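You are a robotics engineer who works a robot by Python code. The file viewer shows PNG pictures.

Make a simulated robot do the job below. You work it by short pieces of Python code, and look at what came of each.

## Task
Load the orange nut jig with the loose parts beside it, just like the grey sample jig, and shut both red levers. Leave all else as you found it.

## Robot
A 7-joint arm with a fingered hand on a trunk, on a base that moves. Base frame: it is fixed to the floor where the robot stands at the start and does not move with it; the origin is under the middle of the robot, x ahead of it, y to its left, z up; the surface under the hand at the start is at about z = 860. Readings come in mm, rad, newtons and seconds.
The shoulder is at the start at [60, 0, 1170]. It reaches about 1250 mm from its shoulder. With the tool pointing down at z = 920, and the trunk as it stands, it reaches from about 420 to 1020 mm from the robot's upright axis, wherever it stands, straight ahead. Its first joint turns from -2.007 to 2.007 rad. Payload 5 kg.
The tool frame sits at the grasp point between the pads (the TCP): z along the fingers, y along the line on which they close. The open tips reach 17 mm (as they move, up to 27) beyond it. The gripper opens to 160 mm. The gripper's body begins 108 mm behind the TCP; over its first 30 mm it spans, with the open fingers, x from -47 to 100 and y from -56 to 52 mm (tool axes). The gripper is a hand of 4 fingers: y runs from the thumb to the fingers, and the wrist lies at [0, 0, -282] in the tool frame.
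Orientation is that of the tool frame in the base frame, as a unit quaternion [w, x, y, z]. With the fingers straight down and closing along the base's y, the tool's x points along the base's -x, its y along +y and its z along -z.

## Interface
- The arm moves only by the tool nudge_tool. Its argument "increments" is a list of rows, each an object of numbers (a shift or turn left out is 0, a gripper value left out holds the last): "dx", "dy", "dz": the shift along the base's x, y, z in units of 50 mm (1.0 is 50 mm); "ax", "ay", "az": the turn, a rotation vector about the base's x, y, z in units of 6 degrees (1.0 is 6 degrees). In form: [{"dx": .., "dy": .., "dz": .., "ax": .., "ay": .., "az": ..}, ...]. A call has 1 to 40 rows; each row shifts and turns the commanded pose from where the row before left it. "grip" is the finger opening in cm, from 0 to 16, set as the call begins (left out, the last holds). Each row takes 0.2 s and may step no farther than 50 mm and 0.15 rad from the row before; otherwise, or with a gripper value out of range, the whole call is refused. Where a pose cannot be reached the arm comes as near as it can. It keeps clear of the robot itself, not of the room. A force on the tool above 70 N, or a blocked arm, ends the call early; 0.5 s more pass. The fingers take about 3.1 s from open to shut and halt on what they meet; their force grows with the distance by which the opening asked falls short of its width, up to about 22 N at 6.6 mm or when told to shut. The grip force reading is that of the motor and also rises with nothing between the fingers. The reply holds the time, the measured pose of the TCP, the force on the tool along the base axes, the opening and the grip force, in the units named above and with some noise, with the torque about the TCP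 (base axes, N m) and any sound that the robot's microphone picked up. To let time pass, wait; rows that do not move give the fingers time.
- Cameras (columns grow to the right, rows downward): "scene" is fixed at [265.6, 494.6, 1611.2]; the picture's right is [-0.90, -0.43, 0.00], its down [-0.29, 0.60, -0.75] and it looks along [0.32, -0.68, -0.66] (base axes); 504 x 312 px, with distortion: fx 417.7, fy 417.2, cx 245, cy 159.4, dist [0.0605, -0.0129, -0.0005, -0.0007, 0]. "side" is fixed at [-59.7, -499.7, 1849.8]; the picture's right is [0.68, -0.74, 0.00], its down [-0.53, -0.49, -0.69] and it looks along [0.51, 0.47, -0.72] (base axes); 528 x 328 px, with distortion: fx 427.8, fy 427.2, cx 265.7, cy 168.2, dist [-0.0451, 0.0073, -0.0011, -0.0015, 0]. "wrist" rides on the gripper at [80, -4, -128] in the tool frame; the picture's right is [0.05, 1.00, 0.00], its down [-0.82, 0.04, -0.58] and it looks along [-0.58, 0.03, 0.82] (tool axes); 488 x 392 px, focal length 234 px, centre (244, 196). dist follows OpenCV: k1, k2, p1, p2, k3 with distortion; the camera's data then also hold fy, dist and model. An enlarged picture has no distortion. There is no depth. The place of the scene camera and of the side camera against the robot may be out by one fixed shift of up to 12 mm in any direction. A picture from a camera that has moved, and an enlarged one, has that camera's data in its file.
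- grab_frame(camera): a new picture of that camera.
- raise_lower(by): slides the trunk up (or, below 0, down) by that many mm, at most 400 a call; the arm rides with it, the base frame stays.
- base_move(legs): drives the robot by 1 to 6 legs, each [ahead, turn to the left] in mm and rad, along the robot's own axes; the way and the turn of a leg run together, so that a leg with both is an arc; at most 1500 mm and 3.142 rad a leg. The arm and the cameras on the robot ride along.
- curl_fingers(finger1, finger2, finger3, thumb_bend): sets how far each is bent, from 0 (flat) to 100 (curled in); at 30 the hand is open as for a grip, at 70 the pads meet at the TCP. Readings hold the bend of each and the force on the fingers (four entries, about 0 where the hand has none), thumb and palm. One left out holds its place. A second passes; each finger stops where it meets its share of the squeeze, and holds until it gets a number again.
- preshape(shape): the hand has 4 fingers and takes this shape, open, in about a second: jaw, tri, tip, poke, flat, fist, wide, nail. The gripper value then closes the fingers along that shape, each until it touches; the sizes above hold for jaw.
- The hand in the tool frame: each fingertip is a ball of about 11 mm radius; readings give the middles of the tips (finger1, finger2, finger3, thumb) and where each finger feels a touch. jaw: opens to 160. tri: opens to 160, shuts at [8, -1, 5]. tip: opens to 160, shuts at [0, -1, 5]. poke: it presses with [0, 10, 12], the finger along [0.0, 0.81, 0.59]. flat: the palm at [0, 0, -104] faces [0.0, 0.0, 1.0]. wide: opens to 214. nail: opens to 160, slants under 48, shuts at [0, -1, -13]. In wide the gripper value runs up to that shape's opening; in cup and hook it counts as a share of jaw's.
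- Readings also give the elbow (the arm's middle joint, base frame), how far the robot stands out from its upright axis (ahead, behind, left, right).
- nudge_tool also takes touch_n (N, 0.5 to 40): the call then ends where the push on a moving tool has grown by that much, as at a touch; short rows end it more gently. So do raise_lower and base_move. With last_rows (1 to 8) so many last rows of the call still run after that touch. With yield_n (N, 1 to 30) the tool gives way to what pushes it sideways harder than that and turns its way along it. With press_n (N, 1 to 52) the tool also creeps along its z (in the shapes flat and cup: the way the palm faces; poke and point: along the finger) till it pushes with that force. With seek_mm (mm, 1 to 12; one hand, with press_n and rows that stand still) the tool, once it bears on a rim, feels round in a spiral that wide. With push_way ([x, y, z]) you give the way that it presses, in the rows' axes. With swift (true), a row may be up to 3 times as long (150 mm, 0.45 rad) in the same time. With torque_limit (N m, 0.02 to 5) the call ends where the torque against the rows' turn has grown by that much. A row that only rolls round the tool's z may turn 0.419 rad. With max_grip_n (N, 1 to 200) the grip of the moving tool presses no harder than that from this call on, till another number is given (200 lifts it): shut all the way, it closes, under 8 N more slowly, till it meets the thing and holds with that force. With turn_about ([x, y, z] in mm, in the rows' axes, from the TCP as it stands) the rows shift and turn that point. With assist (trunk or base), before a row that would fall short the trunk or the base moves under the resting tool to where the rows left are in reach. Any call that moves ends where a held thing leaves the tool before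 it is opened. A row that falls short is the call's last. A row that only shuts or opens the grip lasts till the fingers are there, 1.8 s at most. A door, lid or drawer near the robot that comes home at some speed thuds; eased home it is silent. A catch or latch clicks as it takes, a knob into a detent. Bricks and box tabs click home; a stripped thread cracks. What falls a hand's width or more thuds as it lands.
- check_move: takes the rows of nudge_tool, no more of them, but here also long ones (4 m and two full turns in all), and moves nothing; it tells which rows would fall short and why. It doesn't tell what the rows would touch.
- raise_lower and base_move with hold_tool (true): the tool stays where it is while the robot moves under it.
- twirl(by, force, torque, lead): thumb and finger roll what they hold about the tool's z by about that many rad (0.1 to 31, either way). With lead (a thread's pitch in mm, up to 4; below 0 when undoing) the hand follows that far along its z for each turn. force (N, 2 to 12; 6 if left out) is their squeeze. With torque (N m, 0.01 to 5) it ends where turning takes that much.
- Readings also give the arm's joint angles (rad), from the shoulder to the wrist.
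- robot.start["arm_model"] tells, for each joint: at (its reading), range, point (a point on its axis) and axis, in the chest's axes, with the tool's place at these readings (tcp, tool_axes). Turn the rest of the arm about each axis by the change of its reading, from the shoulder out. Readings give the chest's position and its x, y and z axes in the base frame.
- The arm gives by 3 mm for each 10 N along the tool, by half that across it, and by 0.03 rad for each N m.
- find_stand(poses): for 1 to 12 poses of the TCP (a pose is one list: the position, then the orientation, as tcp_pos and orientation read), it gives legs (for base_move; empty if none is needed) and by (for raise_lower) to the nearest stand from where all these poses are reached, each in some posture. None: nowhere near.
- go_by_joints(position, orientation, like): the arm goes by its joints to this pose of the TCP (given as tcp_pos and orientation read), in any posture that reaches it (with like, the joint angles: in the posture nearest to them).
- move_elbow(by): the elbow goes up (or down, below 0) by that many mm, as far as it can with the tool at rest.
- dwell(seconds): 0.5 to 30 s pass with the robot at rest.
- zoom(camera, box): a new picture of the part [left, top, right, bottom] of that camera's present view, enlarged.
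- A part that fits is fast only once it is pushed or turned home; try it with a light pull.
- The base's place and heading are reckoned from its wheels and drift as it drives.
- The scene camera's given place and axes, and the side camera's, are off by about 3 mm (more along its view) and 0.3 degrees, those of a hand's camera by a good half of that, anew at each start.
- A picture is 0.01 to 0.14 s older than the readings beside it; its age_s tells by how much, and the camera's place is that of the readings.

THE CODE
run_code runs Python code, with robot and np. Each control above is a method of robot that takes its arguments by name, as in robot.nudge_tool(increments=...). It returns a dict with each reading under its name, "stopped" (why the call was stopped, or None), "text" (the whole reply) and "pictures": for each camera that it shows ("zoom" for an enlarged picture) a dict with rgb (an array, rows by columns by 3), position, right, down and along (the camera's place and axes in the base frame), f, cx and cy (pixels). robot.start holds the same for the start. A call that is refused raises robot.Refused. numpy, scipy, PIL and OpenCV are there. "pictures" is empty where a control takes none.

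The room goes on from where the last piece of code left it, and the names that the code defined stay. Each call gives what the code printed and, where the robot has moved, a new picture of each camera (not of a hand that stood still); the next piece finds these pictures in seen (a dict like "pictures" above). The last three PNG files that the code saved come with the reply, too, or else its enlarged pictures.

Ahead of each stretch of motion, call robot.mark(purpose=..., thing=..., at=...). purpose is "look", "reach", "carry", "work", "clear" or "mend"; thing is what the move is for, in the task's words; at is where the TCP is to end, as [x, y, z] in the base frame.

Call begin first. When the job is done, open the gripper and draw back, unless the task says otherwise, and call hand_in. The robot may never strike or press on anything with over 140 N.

Request:
begin()

```text
The code runs in /workdir/runs/start0.
t: 0.0
tcp_pos: [682.3, 201.1, 1160.7]
orientation: [0.0, 0.0, 1.0, -0.001]
ft_force: [0.6, 0.2, -0.7]
wrist_torque: [-0.01, 0.01, 0.03]
width: 160.1
grasp_force: 0.0
shape: jaw
bend: [30.0, 30.0, 30.0, 30.0]
finger forces: [0.0, 0.0, 0.0, 0.0, 0.1, 0.1]
fingertips: [[29.7, 89.8, 6.3], [0.0, 89.9, 7.1], [-30.2, 89.8, 7.4], [0.0, -92.3, 4.0]]
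joint angles: [0.016, 0.407, 0.429, 1.674, -0.187, 1.101, -1.103]
elbow: [296.3, 13.5, 1611.8]
trunk travel left (down, up): [-525.0, 465.0]
robot x, y, heading: [-2.4, -0.3, -0.006]
stands out: [745.0, 310.0, 350.0, 350.0]
chest position: [-0.6, 0.4, 1170.0]
chest axes: [[1.0, 0.0, -0.0001], [0.0, 1.0, -0.0001], [0.0001, 0.0001, 1.0]]
at 0 s; pictures: scene, wrist, side
```

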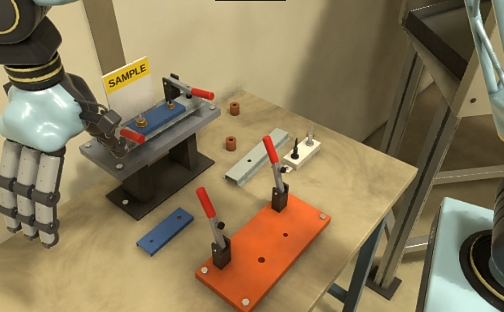

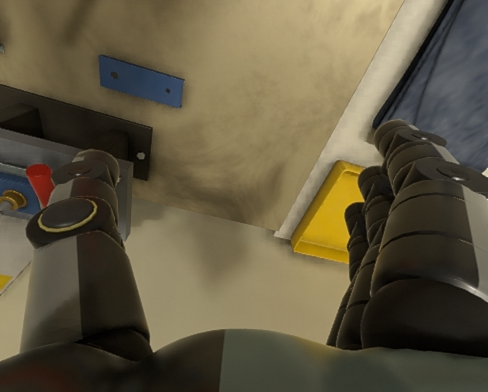

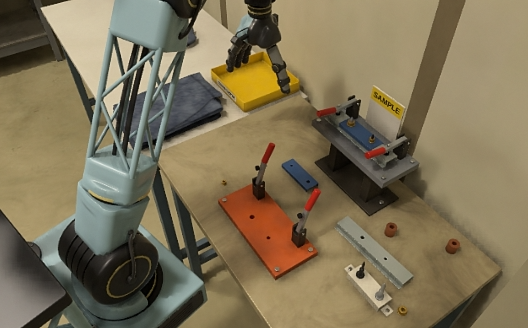

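```python
from PIL import Image
import cv2, json
def save(p,name):
    Image.fromarray(p['rgb']).save(name)
def Z(cam,box,name=None):
    r=robot.zoom(camera=cam,box=box)
    p=r['pictures']['zoom']
    if name: save(p,name)
    return p
print(robot.start.keys())
print(robot.start['arm_model'])
for k,v in robot.start['pictures'].items():
    print(k,{a:b for a,b in v.items() if a!='rgb'})
a=Z('scene',[70,50,230,170],'a.png')
b=Z('side',[300,85,430,195],'b.png')
c=Z('side',[320,205,480,325],'c.png')
print({k:v for k,v in a.items() if k!='rgb'},a['rgb'].shape)
```

```text
dict_keys(['stopped', 'text', 't', 'tcp_pos', 'orientation', 'ft_force', 'wrist_torque', 'width', 'grasp_force', 'shape', 'bend', 'finger forces', 'fingertips', 'joint angles', 'elbow', 'trunk travel left (down, up)', 'robot x, y, heading', 'stands out', 'chest position', 'chest axes', 'pictures', 'arm_model'])
{'at': [0.01501, 0.40649, 0.42883, 1.6736, -0.1864, 1.10183, -1.10357], 'range': [[-1.95477, 1.95477], [-0.31416, 2.70526], [-2.56563, 2.56563], [0.03491, 2.56563], [-2.86234, 2.86234], [-2.00713, 2.00713], [-3.00197, 3.00197]], 'point': [[59.9, -0.1, -99.9], [59.9, -0.1, 0.1], [119.1, -1.0, 137.6], [293.6, 14.3, 443.1], [431.7, 75.0, 414.4], [681.3, 200.9, 272.8], [681.4, 200.9, 202.8]], 'axis': [[0.0001, 0.0001, -1.0], [0.015, 0.9999, 0.0001], [0.3952, -0.006, 0.9186], [-0.3683, 0.9151, 0.1645], [0.7965, 0.4018, -0.4518], [-0.4507, 0.8927, -0.0008], [0.0005, -0.0006, -1.0]], 'slides': [False, False, False, False, False, False, False], 'tcp': [681.5, 200.8, -8.9], 'tool_axes': [[-1.0, -0.0003, -0.0005], [-0.0003, 1.0, -0.0006], [0.0005, -0.0006, -1.0]]}
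scene {'position': array([ 265.6,  494.6, 1611.2]), 'right': array([-0.9019, -0.4318,  0.    ]), 'down': array([-0.286 ,  0.5974, -0.7492]), 'along': array([ 0.3235, -0.6758, -0.6623]), 'f': 417.7, 'cx': 245.0, 'cy': 159.4, 'fy': 417.2, 'dist': array([ 0.0605, -0.0129, -0.0005, -0.0007,  0.    ]), 'model': 'radial', 'age_s': 0.031}
wrist {'position': array([ 601.1,  197.2, 1289.7]), 'right': array([-0.0532,  0.9986, -0.0014]), 'down': array([0.8151, 0.0442, 0.5776]), 'along': array([ 0.5769,  0.0297, -0.8163]), 'f': 233.6, 'cx': 244.0, 'cy': 196.0, 'age_s': 0.041}
side {'position': array([ -59.7, -499.7, 1849.8]), 'right': array([ 0.6759, -0.737 ,  0.    ]), 'down': array([-0.5311, -0.4871, -0.6933]), 'along': array([ 0.511 ,  0.4686, -0.7207]), 'f': 427.8, 'cx': 265.7, 'cy': 168.2, 'fy': 427.2, 'dist': array([-0.0451,  0.0073, -0.0011, -0.0015,  0.    ]), 'model': 'radial', 'age_s': 0.037}
{'position': array([ 265.6,  494.6, 1611.2]), 'right': array([-0.9019, -0.4318,  0.    ]), 'down': array([-0.286 ,  0.5974, -0.7492]), 'along': array([ 0.3235, -0.6758, -0.6623]), 'f': 1090.8, 'cx': 497.4, 'cy': 284.7, 'age_s': 0.031} (313, 504, 3)
at 0 s; pictures: a.png, b.png, c.png
```

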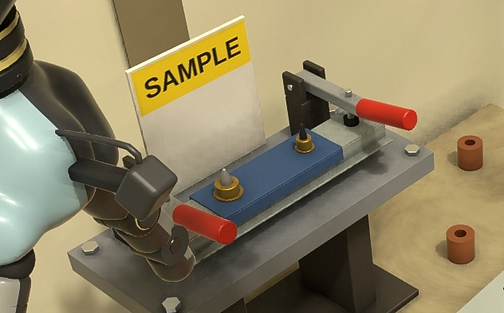

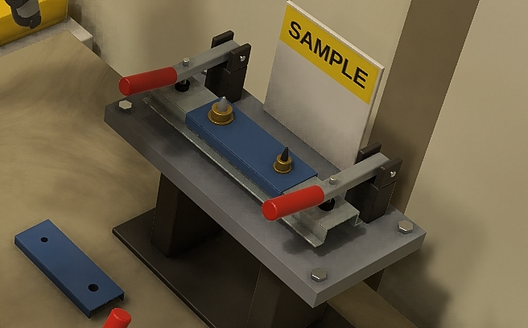

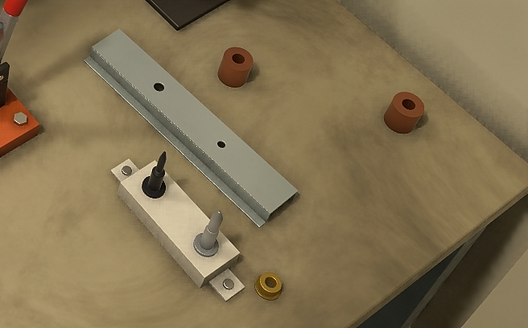

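```python
a=Z('scene',[180,125,350,312],'a.png')
b=Z('side',[205,135,345,285],'b.png')
c=Z('scene',[210,90,340,200],'c.png')
```

```text
at 0 s; pictures: a.png, b.png, c.png
```

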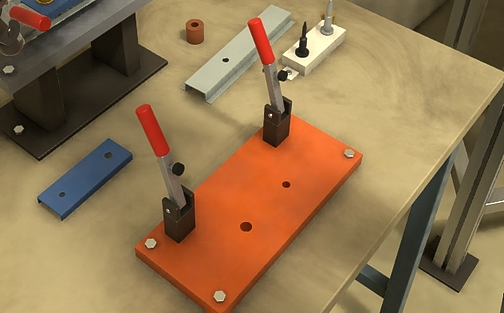

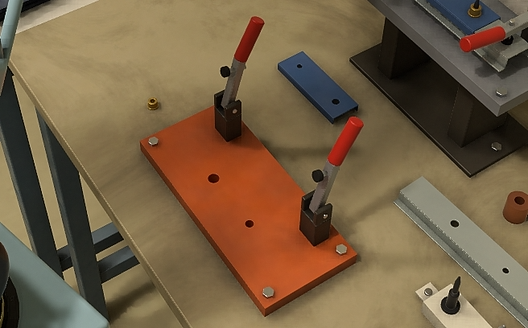

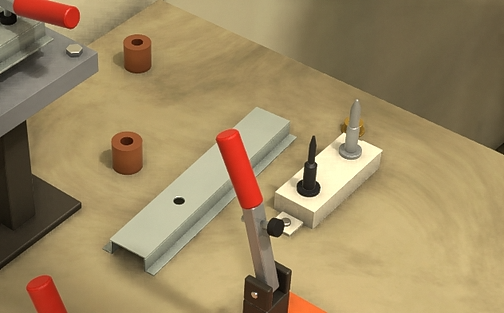

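```python
a=Z('scene',[115,85,199,137],'a.png')
b=Z('side',[325,105,413,160],'b.png')
c=Z('side',[360,130,424,175],'c.png')
```

```text
at 0 s; pictures: a.png, b.png, c.png
```

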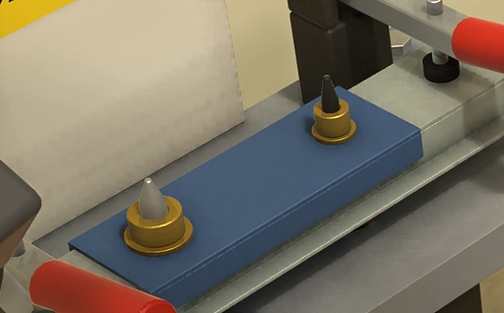

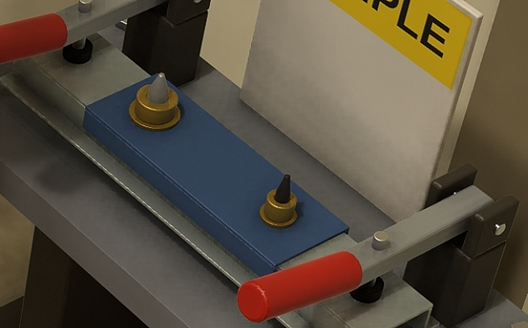

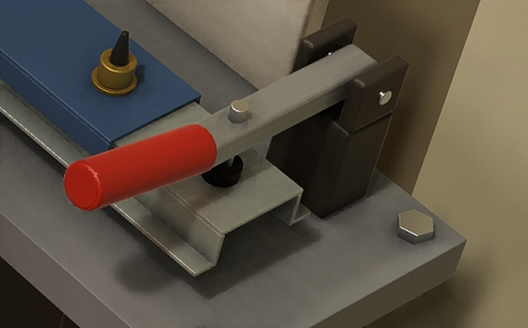

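```python
a=Z('scene',[150,105,200,136],'a.png')
b=Z('scene',[270,125,330,180],'b.png')
c=Z('side',[340,255,415,322],'c.png')
```

```text
at 0 s; pictures: a.png, b.png, c.png
```

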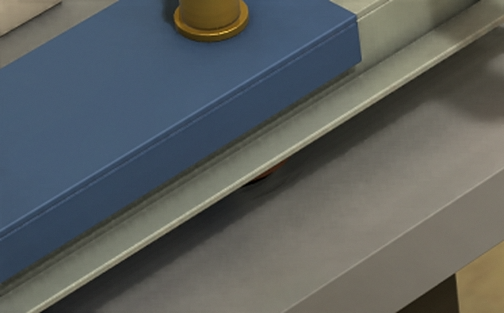

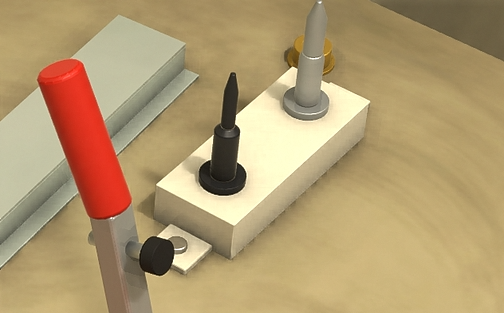

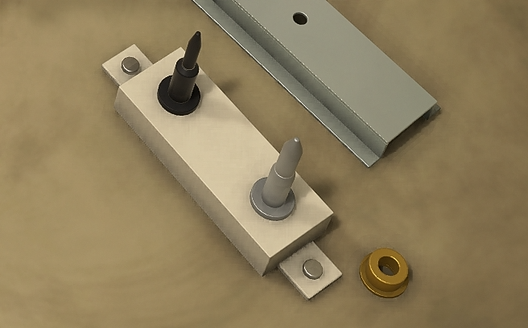

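```python
P={}
def ZZ(key,cam,box,scale=2):
    p=robot.zoom(camera=cam,box=box)['pictures']['zoom']
    P[key]=p
    im=Image.fromarray(p['rgb'])
    if scale!=1: im=im.resize((im.width*scale,im.height*scale),Image.BICUBIC)
    im.save(key+'.png')
    p['scale']=scale
    return p
def ray(p,u,v,scale=None):
    if isinstance(p,str): p=P[p]
    s=scale or p.get('scale',1)
    u=(u+0.5)/s-0.5; v=(v+0.5)/s-0.5
    x=(u-p['cx'])/p['f']; y=(v-p['cy'])/p.get('fy',p['f'])
    if 'dist' in p:
        K=np.array([[p['f'],0,p['cx']],[0,p['fy'],p['cy']],[0,0,1]])
        x,y=cv2.undistortPoints(np.array([[[u,v]]],float),K,np.array(p['dist']))[0,0]
    d=p['along']+x*p['right']+y*p['down']
    return np.array(p['position'],float),d/np.linalg.norm(d)
def onz(p,u,v,z):
    o,d=ray(p,u,v); return o+d*(z-o[2])/d[2]
def tri(*obs):
    A=np.zeros((3,3));b=np.zeros(3);R=[]
    for p,u,v in obs:
        o,d=ray(p,u,v);M=np.eye(3)-np.outer(d,d);A+=M;b+=M@o;R.append((o,M))
    X=np.linalg.solve(A,b)
    return X,[round(float(np.linalg.norm(M@(X-o))),2) for o,M in R]
def proj(p,X):
    if isinstance(p,str): p=P[p]
    s=p.get('scale',1)
    d=np.array(X,float)-p['position']
    z=d@p['along'];x=d@p['right']/z;y=d@p['down']/z
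    if 'dist' in p:
        k1,k2,p1,p2,k3=p['dist'];r2=x*x+y*y;k=1+k1*r2+k2*r2*r2+k3*r2**3
        x,y=x*k+2*p1*x*y+p2*(r2+2*x*x),y*k+p1*(r2+2*y*y)+2*p2*x*y
    return np.array([(p['cx']+p['f']*x+0.5)*s-0.5,(p['cy']+p.get('fy',p['f'])*y+0.5)*s-0.5])
np.set_printoptions(precision=2,suppress=True,linewidth=160)
ZZ('s_jig','scene',[185,180,345,312])
ZZ('d_jig','side',[212,175,328,285])
ZZ('d_jig2','side',[240,135,330,250])
```

```text
at 0 s; pictures: s_jig.png, d_jig.png, d_jig2.png
```

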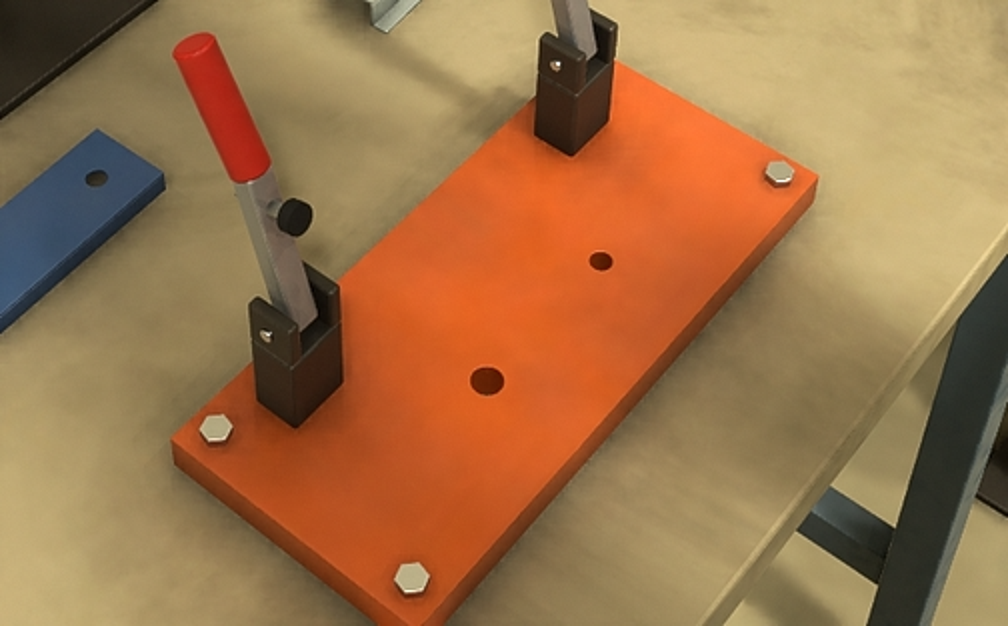

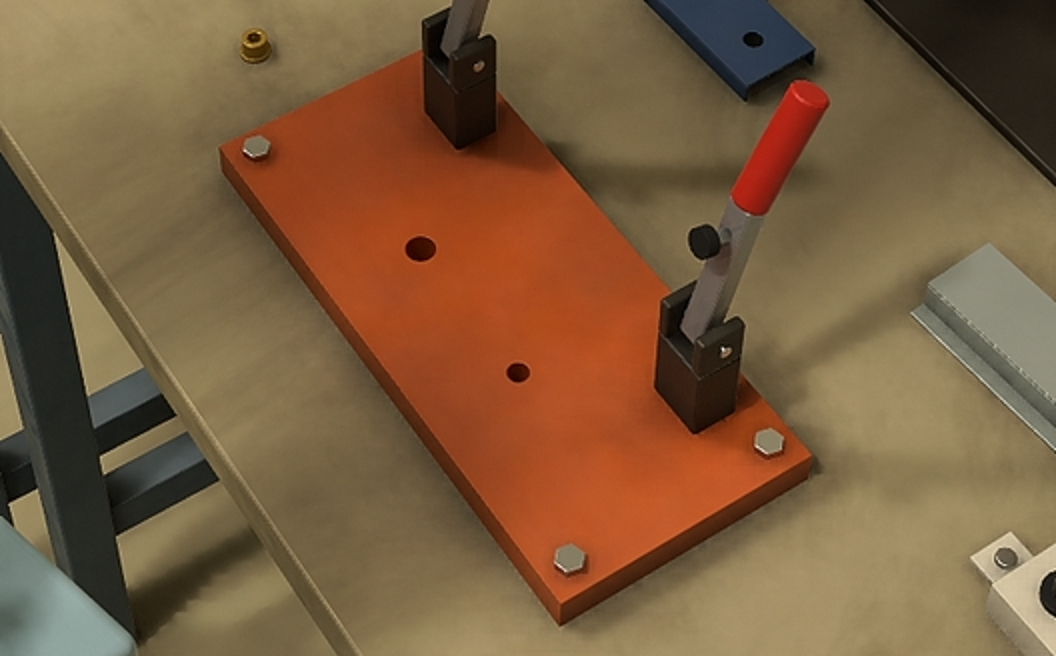

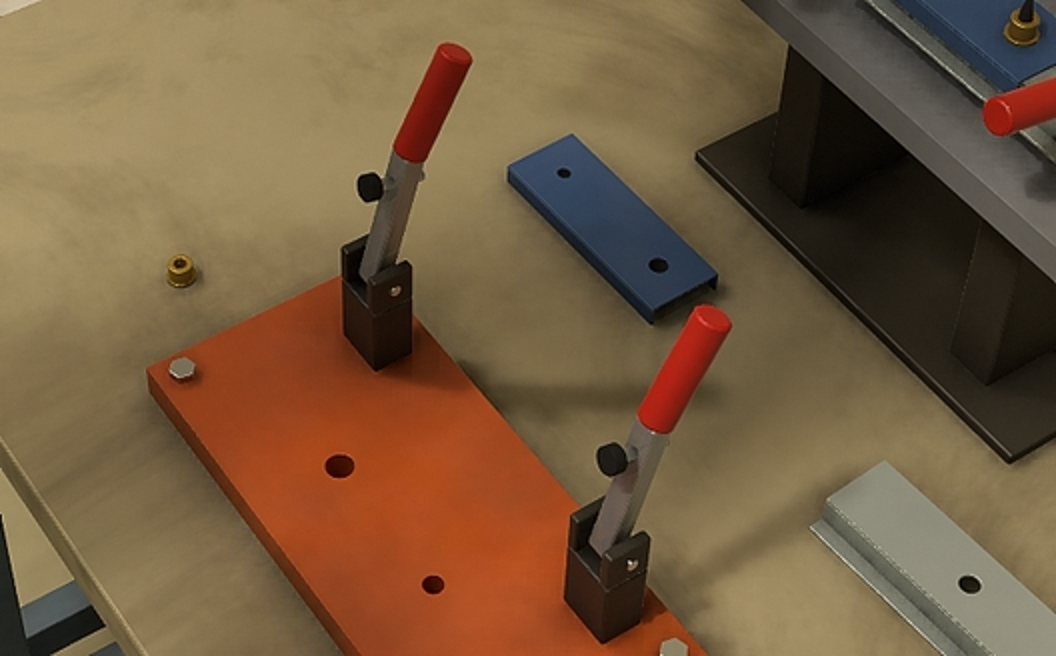

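```python
pairs={
'holeL':(('s_jig',487,380),('d_jig',420,248)),
'holeS':(('s_jig',600.5,260.5),('d_jig',517.5,372)),
'boltFL':(('s_jig',411,577),('d_jig',256,146)),
'boltFR':(('s_jig',779,171),('d_jig',569,557)),
'cornerFR':(('s_jig',818,177),('d_jig',561,604)),
'cornerFRb':(('s_jig',815,200),('d_jig',562,625)),
'lev1top':(('s_jig',195,46),('d_jig2',454,55)),
'blueL':(('s_jig',96,178),('d_jig2',658,265)),
}
for k,v in pairs.items(): print(k,*tri(*v))
ZZ('s_pin','scene',[265,120,335,185])
ZZ('d_pin','side',[338,255,418,322])
ZZ('s_rail','scene',[215,95,300,192])
```

```text
holeL [453.95  24.58 891.18] [0.43, 0.43]
holeS [433.46 -56.63 890.91] [0.2, 0.2]
boltFL [442.48 124.25 895.56] [0.42, 0.42]
boltFR [ 375.96 -138.56  895.63] [0.16, 0.16]
cornerFR [ 359.39 -148.58  889.44] [0.44, 0.44]
cornerFRb [ 359.09 -149.3   872.54] [0.9, 0.9]
lev1top [ 567.27   52.86 1071.81] [0.5, 0.5]
blueL [670.21  -4.21 884.  ] [0.36, 0.36]
at 0 s; pictures: s_pin.png, d_pin.png, s_rail.png
```

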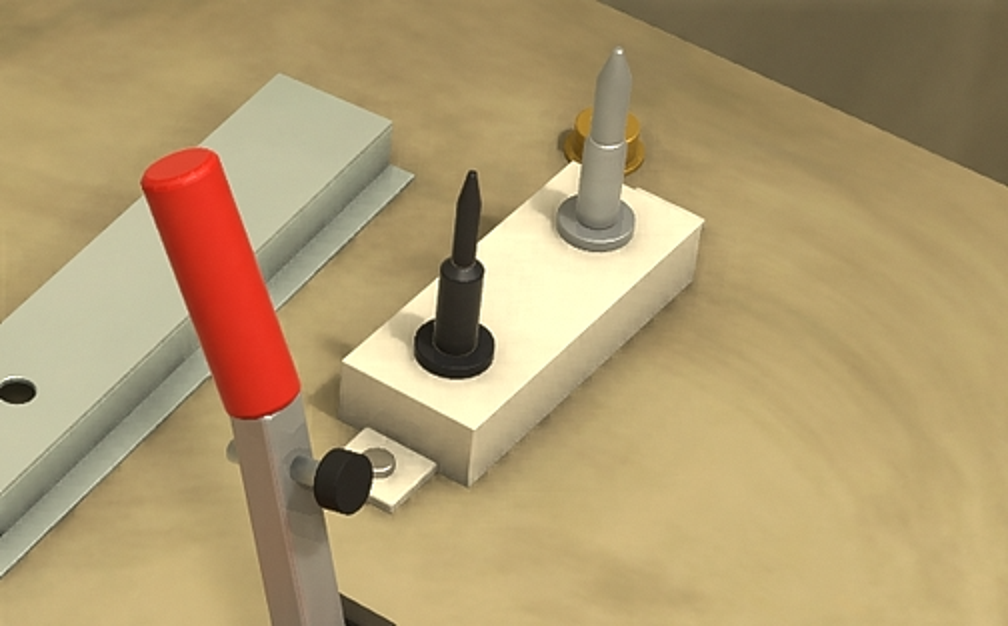

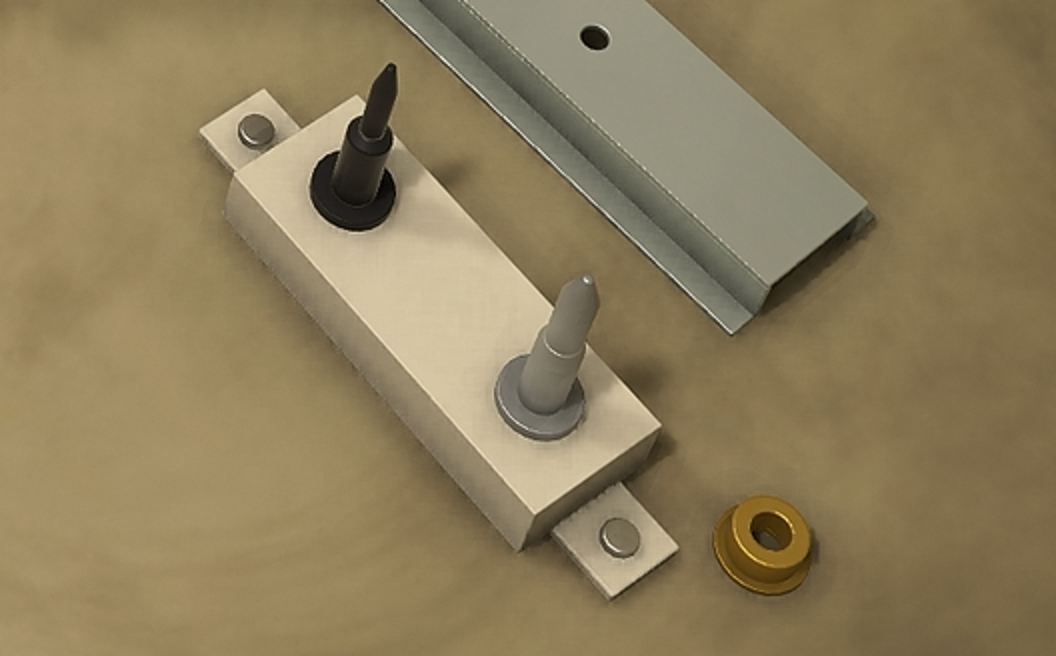

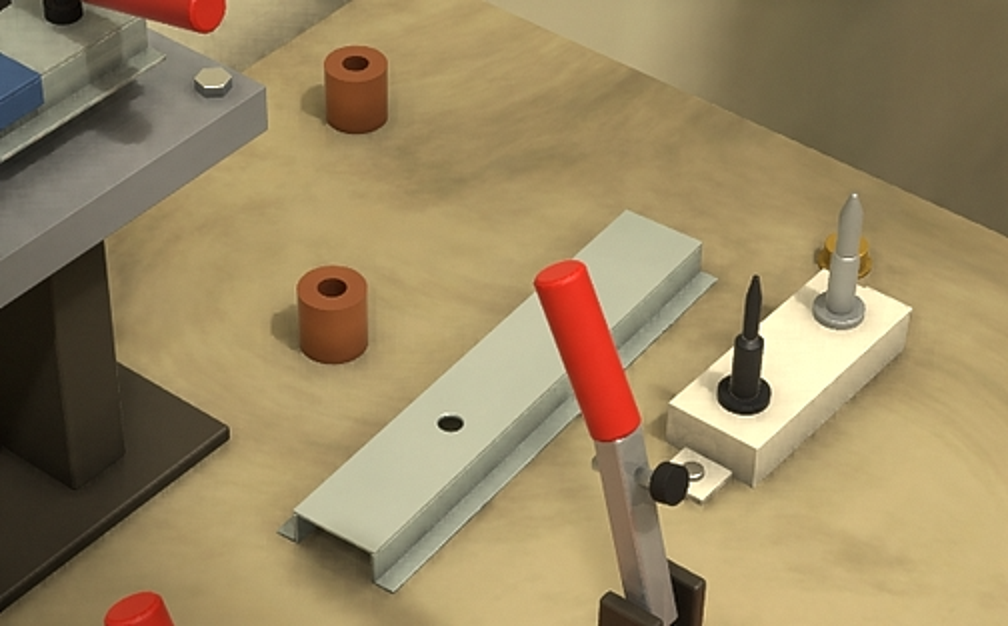

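```python
ZZ('d_rail','side',[330,210,470,295])
ZZ('s_blue','scene',[128,200,204,262])
ZZ('d_blue','side',[272,150,330,198])
```

```text
at 0 s; pictures: d_rail.png, s_blue.png, d_blue.png
```

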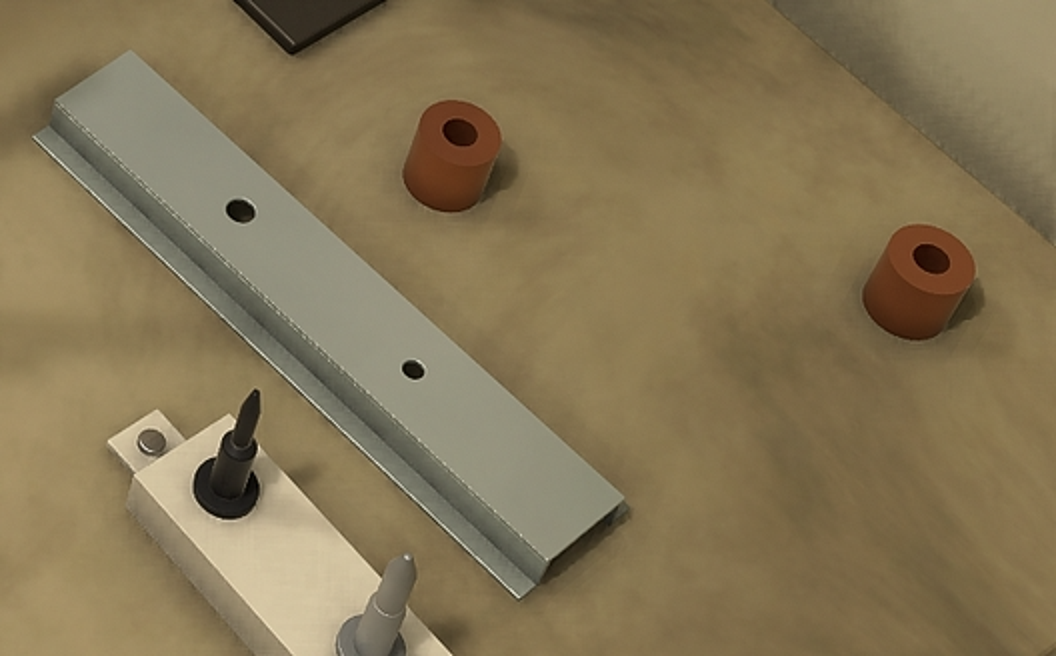

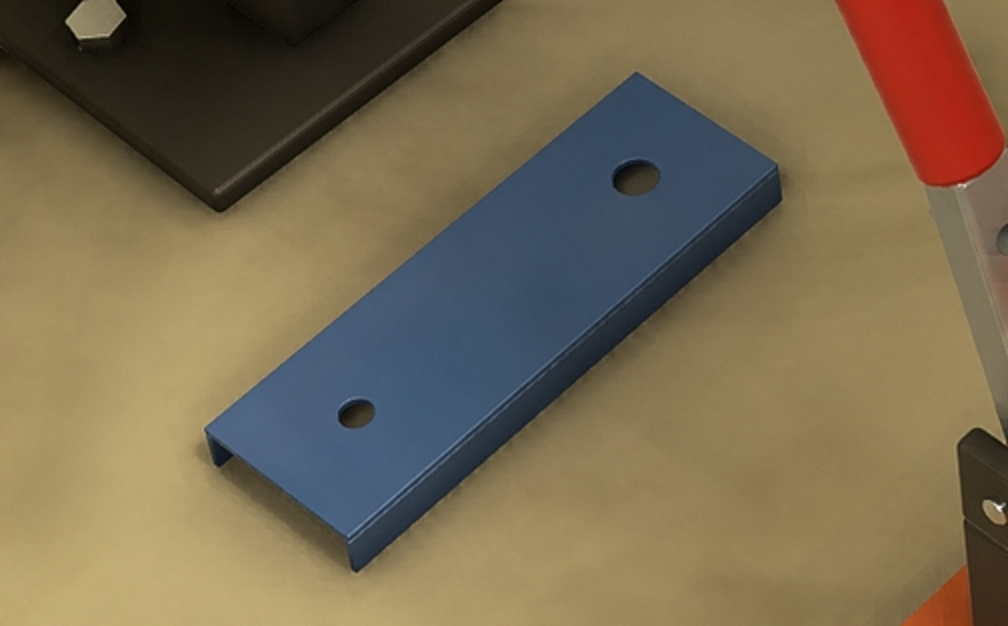

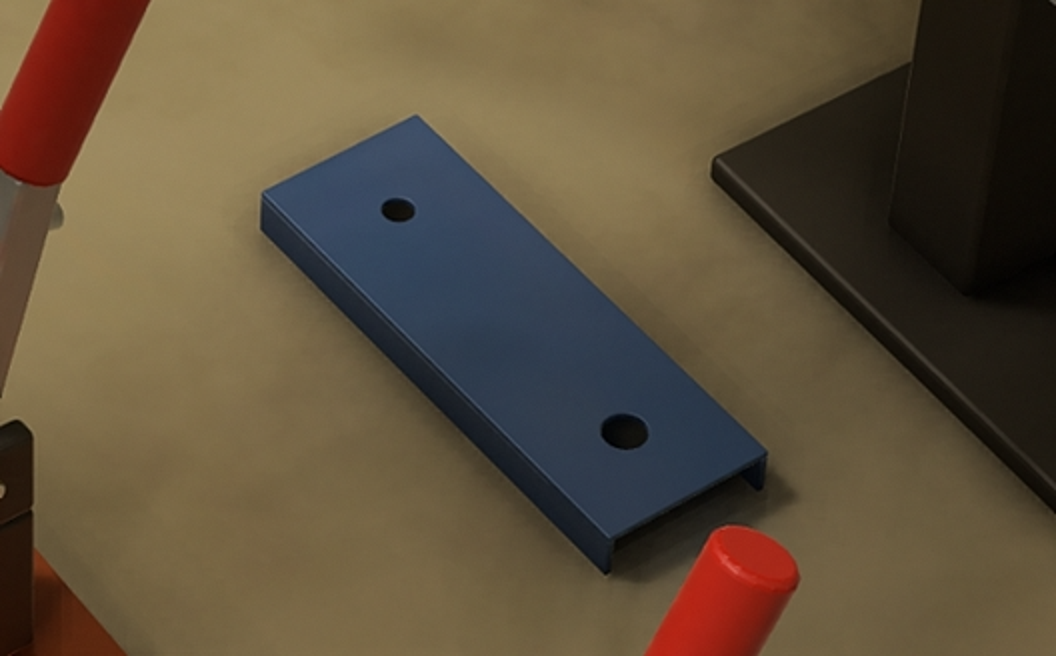

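```python
pairs.update({
'blueL':(('s_blue',636,176),('d_blue',625,431)),
'blueS':(('s_blue',356,412.5),('d_blue',398,209.5)),
'blue_c1':(('s_blue',636,72),('d_blue',767,453)),
'blue_c2':(('s_blue',778,165),('d_blue',612,539)),
'blue_c2b':(('s_blue',781,201),('d_blue',608,574)),
'blue_c3':(('s_blue',349,539),('d_blue',262,194)),
'blue_c3b':(('s_blue',356,573),('d_blue',262,229)),
'blue_c4':(('s_blue',205,430),('d_blue',416,115)),
'pinB_tip':(('s_pin',472.5,172),('d_pin',391,66)),
'pinS_tip':(('s_pin',619,49),('d_pin',587,279)),
'pinB_col':(('s_pin',454.5,343),('d_pin',353.5,187)),
'pinS_col':(('s_pin',596,218),('d_pin',540,393)),
'pinB_sh':(('s_pin',462.5,268),('d_pin',370,134)),
'pinS_sh':(('s_pin',608,141),('d_pin',564,341)),
'blk_c1':(('s_pin',474,430),('d_pin',235,175)),
'blk_c1b':(('s_pin',470,487),('d_pin',224,214)),
'blk_c2':(('s_pin',704,219),('d_pin',533,515)),
'blk_c3':(('s_pin',342,362),('d_pin',358,95)),
'nutL_top':(('s_pin',607,124),('d_pin',771,530)),
'railL':(('s_rail',450.5,423),('d_rail',240.5,210)),
'rail_c1':(('s_rail',296,513),('d_rail',131,50)),
'rail_c2':(('s_rail',374,553),('d_rail',56,101)),
'rail_c3':(('s_rail',702,242),('d_rail',549,561)),
'rail_c4':(('s_rail',627,210),('d_rail',625,498)),
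'rail_f2':(('s_rail',391,591),('d_rail',33,137)),
'rail_f3':(('s_rail',718,279),('d_rail',519,598)),
'sp1':(('s_rail',333,287),('d_rail',459.5,132)),
'sp2':(('s_rail',355.5,63),('d_rail',931,258.5)),
})
T={}
for k,v in pairs.items():
    T[k],e=tri(*v); print(k,T[k],e)
print('railS',onz('d_rail',413,369,T['railL'][2]))
ZZ('s_smp','scene',[115,70,220,150])
ZZ('d_smp','side',[310,92,422,185])
ZZ('d_nut','side',[212,174,236,192])
```

```text
holeL [453.95  24.58 891.18] [0.43, 0.43]
holeS [433.46 -56.63 890.91] [0.2, 0.2]
boltFL [442.48 124.25 895.56] [0.42, 0.42]
boltFR [ 375.96 -138.56  895.63] [0.16, 0.16]
cornerFR [ 359.39 -148.58  889.44] [0.44, 0.44]
cornerFRb [ 359.09 -149.3   872.54] [0.9, 0.9]
lev1top [ 567.27   52.86 1071.81] [0.5, 0.5]
blueL [670.37  -4.74 883.6 ] [0.57, 0.57]
blueS [688.96  77.07 883.49] [0.63, 0.63]
blue_c1 [687.33 -31.76 882.94] [0.34, 0.34]
blue_c2 [643.92 -22.12 882.65] [0.77, 0.77]
blue_c2b [644.16 -21.84 870.43] [0.82, 0.82]
blue_c3 [672.03 104.1  882.53] [0.78, 0.78]
blue_c3b [672.47 104.11 870.47] [0.84, 0.84]
blue_c4 [715.85  94.31 882.81] [0.79, 0.79]
pinB_tip [ 504.23 -304.56  955.45] [0.06, 0.06]
pinS_tip [ 486.76 -372.24  955.37] [0.18, 0.18]
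pinB_col [ 504.31 -304.59  896.08] [0.09, 0.09]
pinS_col [ 487.07 -371.92  896.43] [0.05, 0.05]
pinB_sh [ 504.27 -304.59  922.67] [0.1, 0.1]
pinS_sh [ 486.93 -372.49  923.86] [0.35, 0.35]
blk_c1 [ 488.76 -278.63  891.54] [0.18, 0.18]
blk_c1b [ 488.34 -278.52  871.29] [0.49, 0.49]
blk_c2 [ 459.88 -387.8   893.65] [0.3, 0.3]
blk_c3 [ 530.8  -289.06  891.59] [0.24, 0.24]
nutL_top [ 502.73 -432.32  882.15] [0.18, 0.18]
railL [ 607.1  -243.22  888.39] [0.18, 0.18]
rail_c1 [ 640.41 -170.97  887.36] [1.03, 1.03]
rail_c2 [ 602.4  -163.91  887.12] [0.31, 0.31]
rail_c3 [ 558.29 -398.44  888.31] [0.08, 0.08]
rail_c4 [ 596.61 -405.51  888.46] [0.08, 0.08]
rail_f2 [ 593.99 -161.96  871.44] [0.11, 0.11]
rail_f3 [ 549.   -396.29  872.63] [0.2, 0.2]
sp1 [ 682.2  -286.81  901.07] [0.03, 0.03]
sp2 [ 748.1  -439.79  901.09] [0.47, 0.47]
railS [ 591.74 -325.44  888.39]
at 0 s; pictures: s_smp.png, d_smp.png, d_nut.png
```

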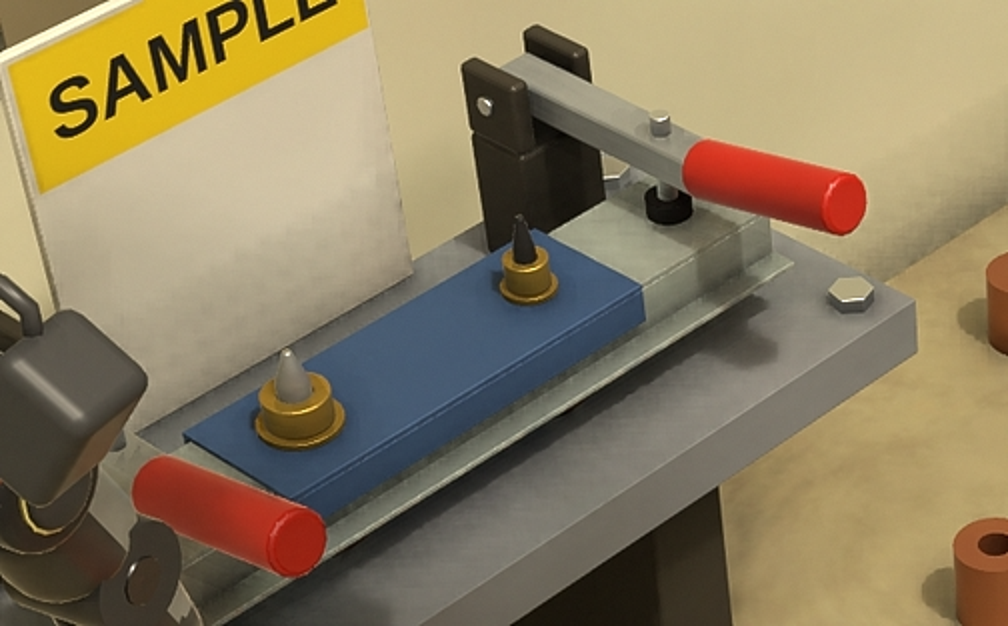

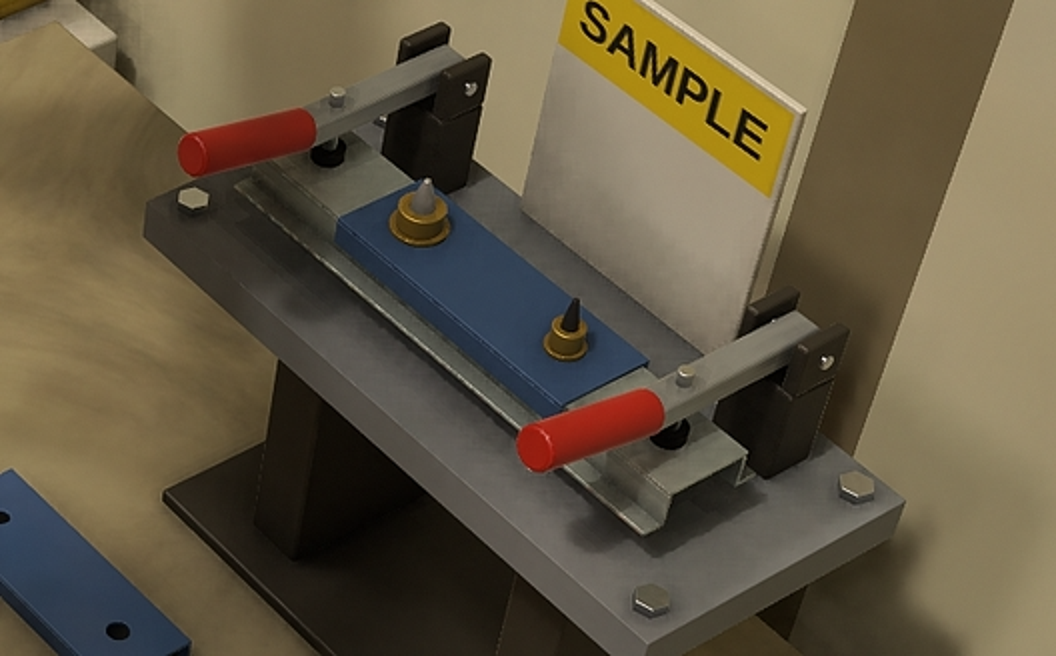

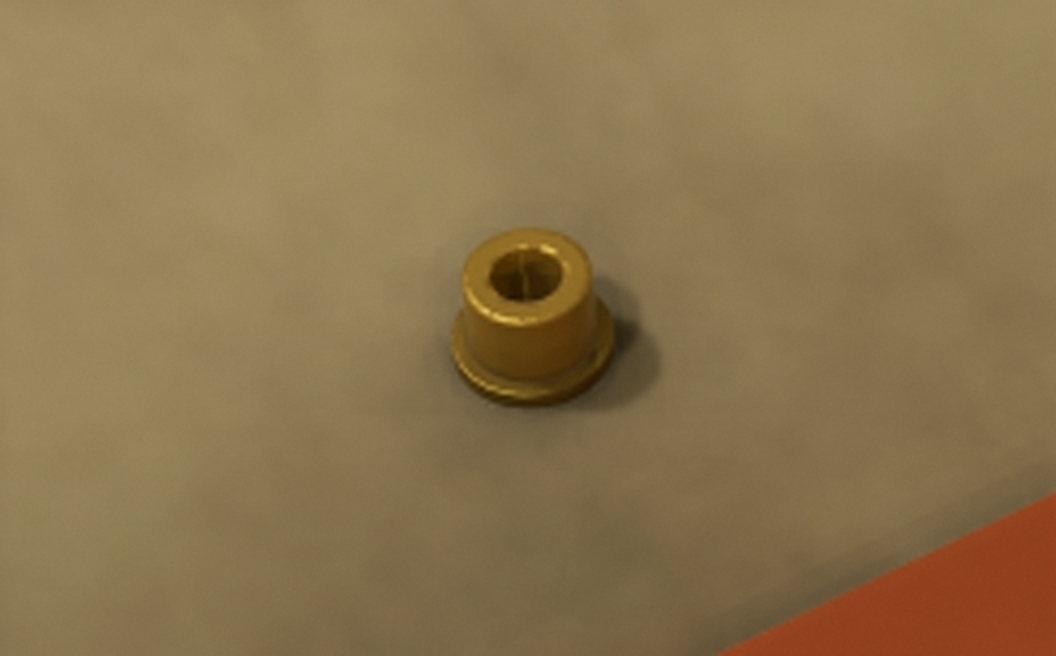

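```python
sp={
'tipS':(('s_smp',288,351),('d_smp',428.5,180)),
'tipB':(('s_smp',519,216),('d_smp',576,299)),
'plate_c':(('s_smp',916,301),('d_smp',648,648)),
'bolt':(('s_smp',851,290),('d_smp',651,597)),
'blue_c':(('s_smp',642,286),('d_smp',562,407)),
'blue_c2':(('s_smp',184,434),('d_smp',416,180)),
'rail_c':(('s_smp',771,217),('d_smp',668,495)),
'rail_f':(('s_smp',794,264),('d_smp',646,536)),
'lev2end':(('s_smp',845,204),('d_smp',536,449)),
'lev1end':(('s_smp',298,541),('d_smp',193,155)),
'screw2':(('s_smp',659.5,117),('d_smp',686,372)),
'nutS':(('s_smp',296,392),('d_smp',423,205)),
'nutB':(('s_smp',526,260),('d_smp',569,329)),
}
S={}
for k,v in sp.items():
    S[k],e=tri(*v); print(k,S[k],e)
print('pivot1 left face', onz('s_smp',485,105,1060))
print('nutSmall',onz('d_nut',527,274,881))
ZZ('w_blue','wrist',[85,40,200,125])
ZZ('s_hand','scene',[0,100,140,260])
ZZ('d_hand','side',[215,0,315,100])
```

```text
tipS [ 773.34  -57.51 1102.09] [0.74, 0.74]
tipB [ 752.75 -138.41 1102.52] [0.25, 0.25]
plate_c [ 677.85 -230.8  1038.22] [0.07, 0.07]
bolt [ 694.58 -220.21 1044.12] [0.19, 0.19]
blue_c [ 725.48 -155.22 1076.54] [0.29, 0.29]
blue_c2 [ 798.34  -39.09 1077.87] [0.2, 0.2]
rail_c [ 714.09 -207.95 1073.11] [1.24, 1.24]
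rail_f [ 706.4  -207.44 1058.1 ] [0.4, 0.4]
lev2end [ 667.68 -174.81 1109.15] [0.38, 0.38]
lev1end [ 715.84   14.94 1109.28] [0.72, 0.72]
screw2 [ 739.03 -192.56 1108.58] [0.29, 0.29]
nutS [ 773.23  -57.12 1089.06] [0.94, 0.94]
nutB [ 752.58 -138.59 1087.63] [0.23, 0.23]
pivot1 left face [ 838.57 -240.74 1060.  ]
nutSmall [500.24 186.76 881.  ]
at 0 s; pictures: w_blue.png, s_hand.png, d_hand.png
```

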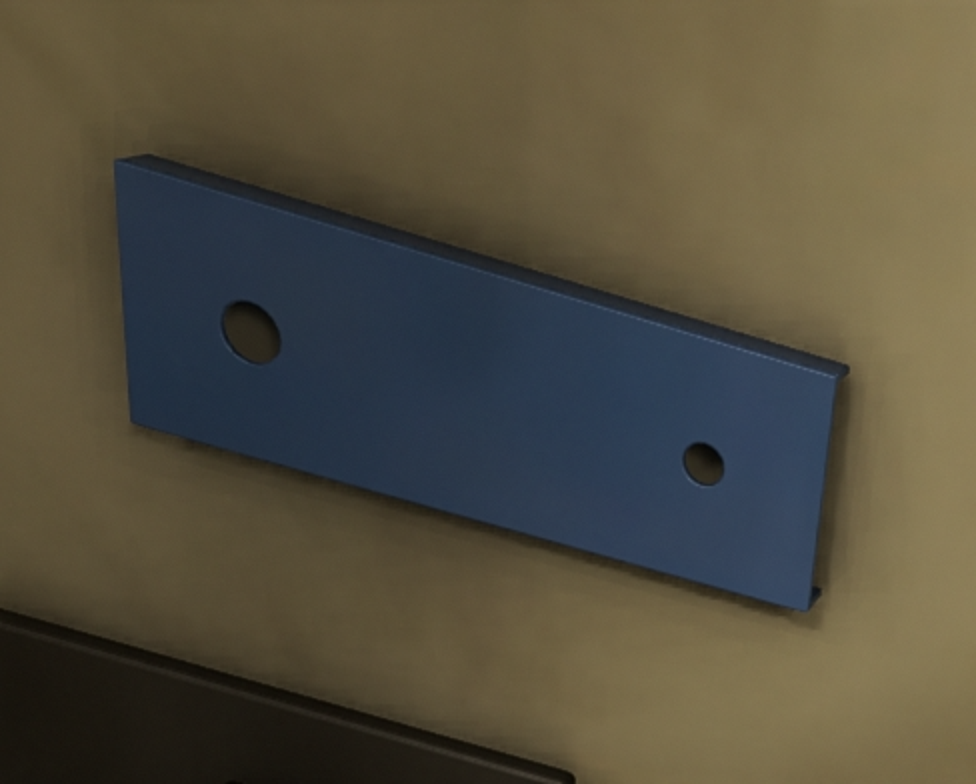

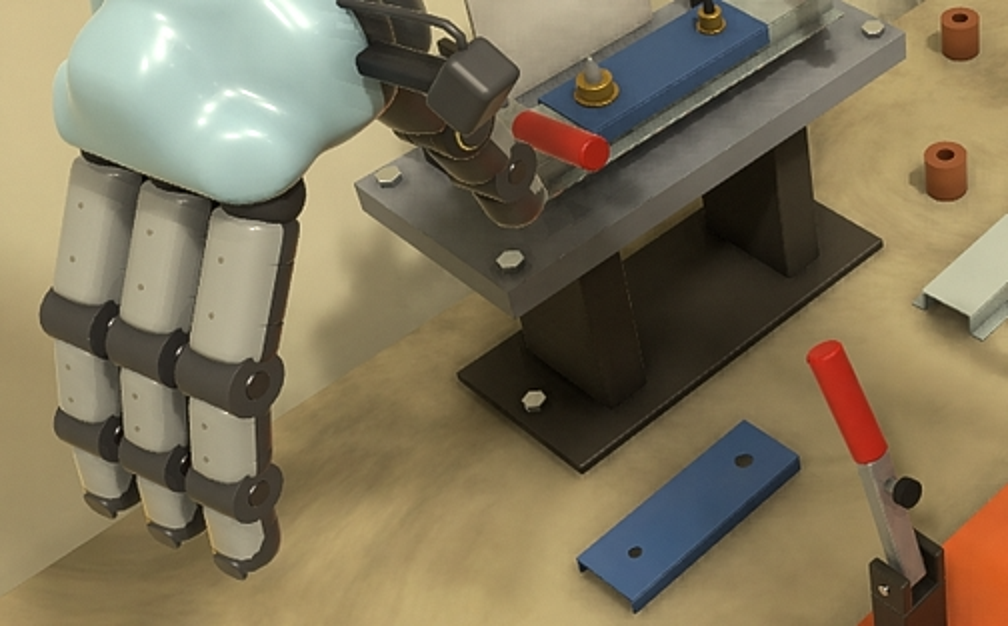

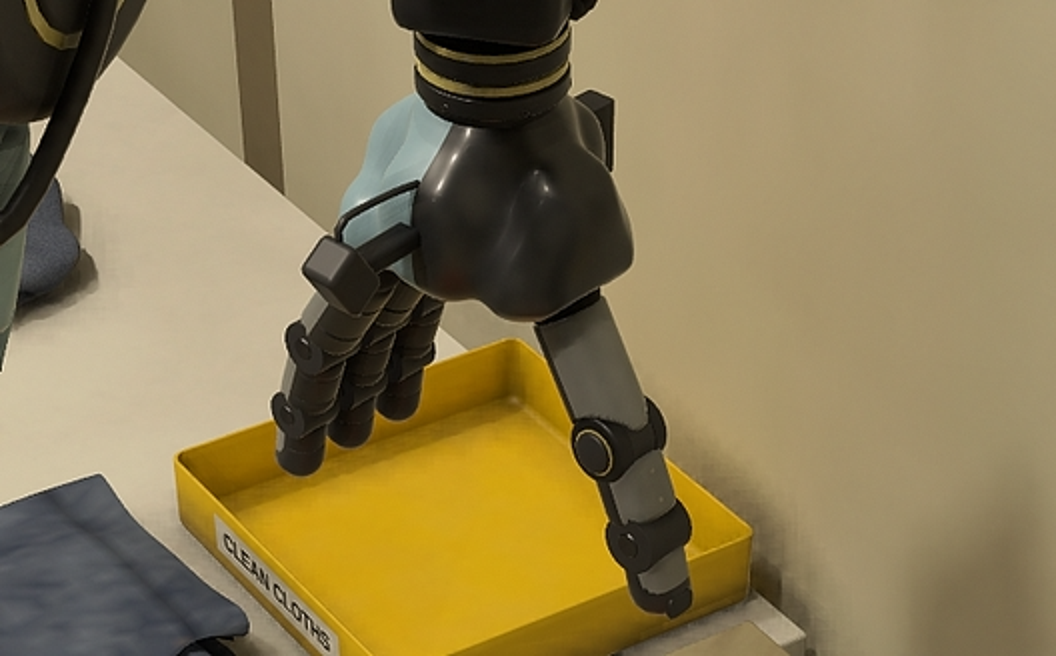

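```python
for z in (868,872,876,880,884):
    a=onz('w_blue',251,332,z); b=onz('w_blue',703.5,463.5,z)
    c=[onz('w_blue',*uv,z) for uv in [(132,421),(115,161),(836,378),(808,610)]]
    print(z,a-T['blueL'],b-T['blueS'],np.linalg.norm(a-b),np.linalg.norm(T['blueL']-T['blueS']), np.linalg.norm(c[0]-c[3]),np.linalg.norm(T['blue_c1']-T['blue_c4']))
from scipy.spatial.transform import Rotation as Rot
def Rm(q): return Rot.from_quat([q[1],q[2],q[3],q[0]]).as_matrix()
st=robot.start
R0=Rm(st['orientation'])
for t in st['fingertips']:
    X=np.array(st['tcp_pos'])+R0@np.array(t)
    print(X,proj('s_hand',X),proj('d_hand',X))
print(tri(('s_hand',243,548),('d_hand',299,452)))
print(tri(('s_hand',176,519),('d_hand',349,425)))
print(tri(('s_hand',112,488),('d_hand',399,398)))
print(tri(('s_hand',514,200),('d_hand',657,588)))
print(robot.start['text'])
```

```text
868 [  0.97  -5.02 -15.6 ] [  1.3   -3.65 -15.49] 85.30590702971577 83.8995434355522 131.53201209387785 129.25493948445066
872 [  0.3   -3.06 -11.6 ] [  0.45  -2.48 -11.49] 84.49674499955485 83.8995434355522 130.28437621914338 129.25493948445066
876 [-0.36 -1.09 -7.6 ] [-0.39 -1.3  -7.49] 83.68758296939396 83.8995434355522 129.03674034440894 129.25493948445066
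880 [-1.03  0.87 -3.6 ] [-1.24 -0.13 -3.49] 82.878420939233 83.8995434355522 127.78910446967453 129.25493948445066
884 [-1.69  2.83  0.4 ] [-2.08  1.04  0.51] 82.06925890907208 83.8995434355522 126.54146859494008 129.25493948445066
[ 652.6   290.89 1154.22] [244.03 551.62] [304.61 469.2 ]
[ 682.3   290.99 1153.42] [180.8 523.7] [351.87 443.3 ]
[ 712.5   290.89 1153.12] [118.67 494.97] [398.99 416.81]
[ 682.3   108.79 1156.88] [508.55 210.62] [658.74 599.71]
(array([ 650.  ,  292.52, 1161.78]), [1.82, 1.82])
(array([ 681.28,  292.67, 1160.72]), [1.9, 1.9])
(array([ 712.73,  292.06, 1160.34]), [1.91, 1.91])
(array([ 679.05,  107.81, 1164.11]), [0.82, 0.82])
t: 0.0
tcp_pos: [682.3, 201.1, 1160.7]
orientation: [0.0, 0.0, 1.0, -0.001]
ft_force: [0.6, 0.2, -0.7]
wrist_torque: [-0.01, 0.01, 0.03]
width: 160.1
grasp_force: 0.0
shape: jaw
bend: [30.0, 30.0, 30.0, 30.0]
finger forces: [0.0, 0.0, 0.0, 0.0, 0.1, 0.1]
fingertips: [[29.7, 89.8, 6.3], [0.0, 89.9, 7.1], [-30.2, 89.8, 7.4], [0.0, -92.3, 4.0]]
joint angles: [0.016, 0.407, 0.429, 1.674, -0.187, 1.101, -1.103]
elbow: [296.3, 13.5, 1611.8]
trunk travel left (down, up): [-525.0, 465.0]
robot x, y, heading: [-2.4, -0.3, -0.006]
stands out: [745.0, 310.0, 350.0, 350.0]
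chest position: [-0.6, 0.4, 1170.0]
chest axes: [[1.0, 0.0, -0.0001], [0.0, 1.0, -0.0001], [0.0001, 0.0001, 1.0]]
at 0 s; pictures: none, as the robot has not moved
```

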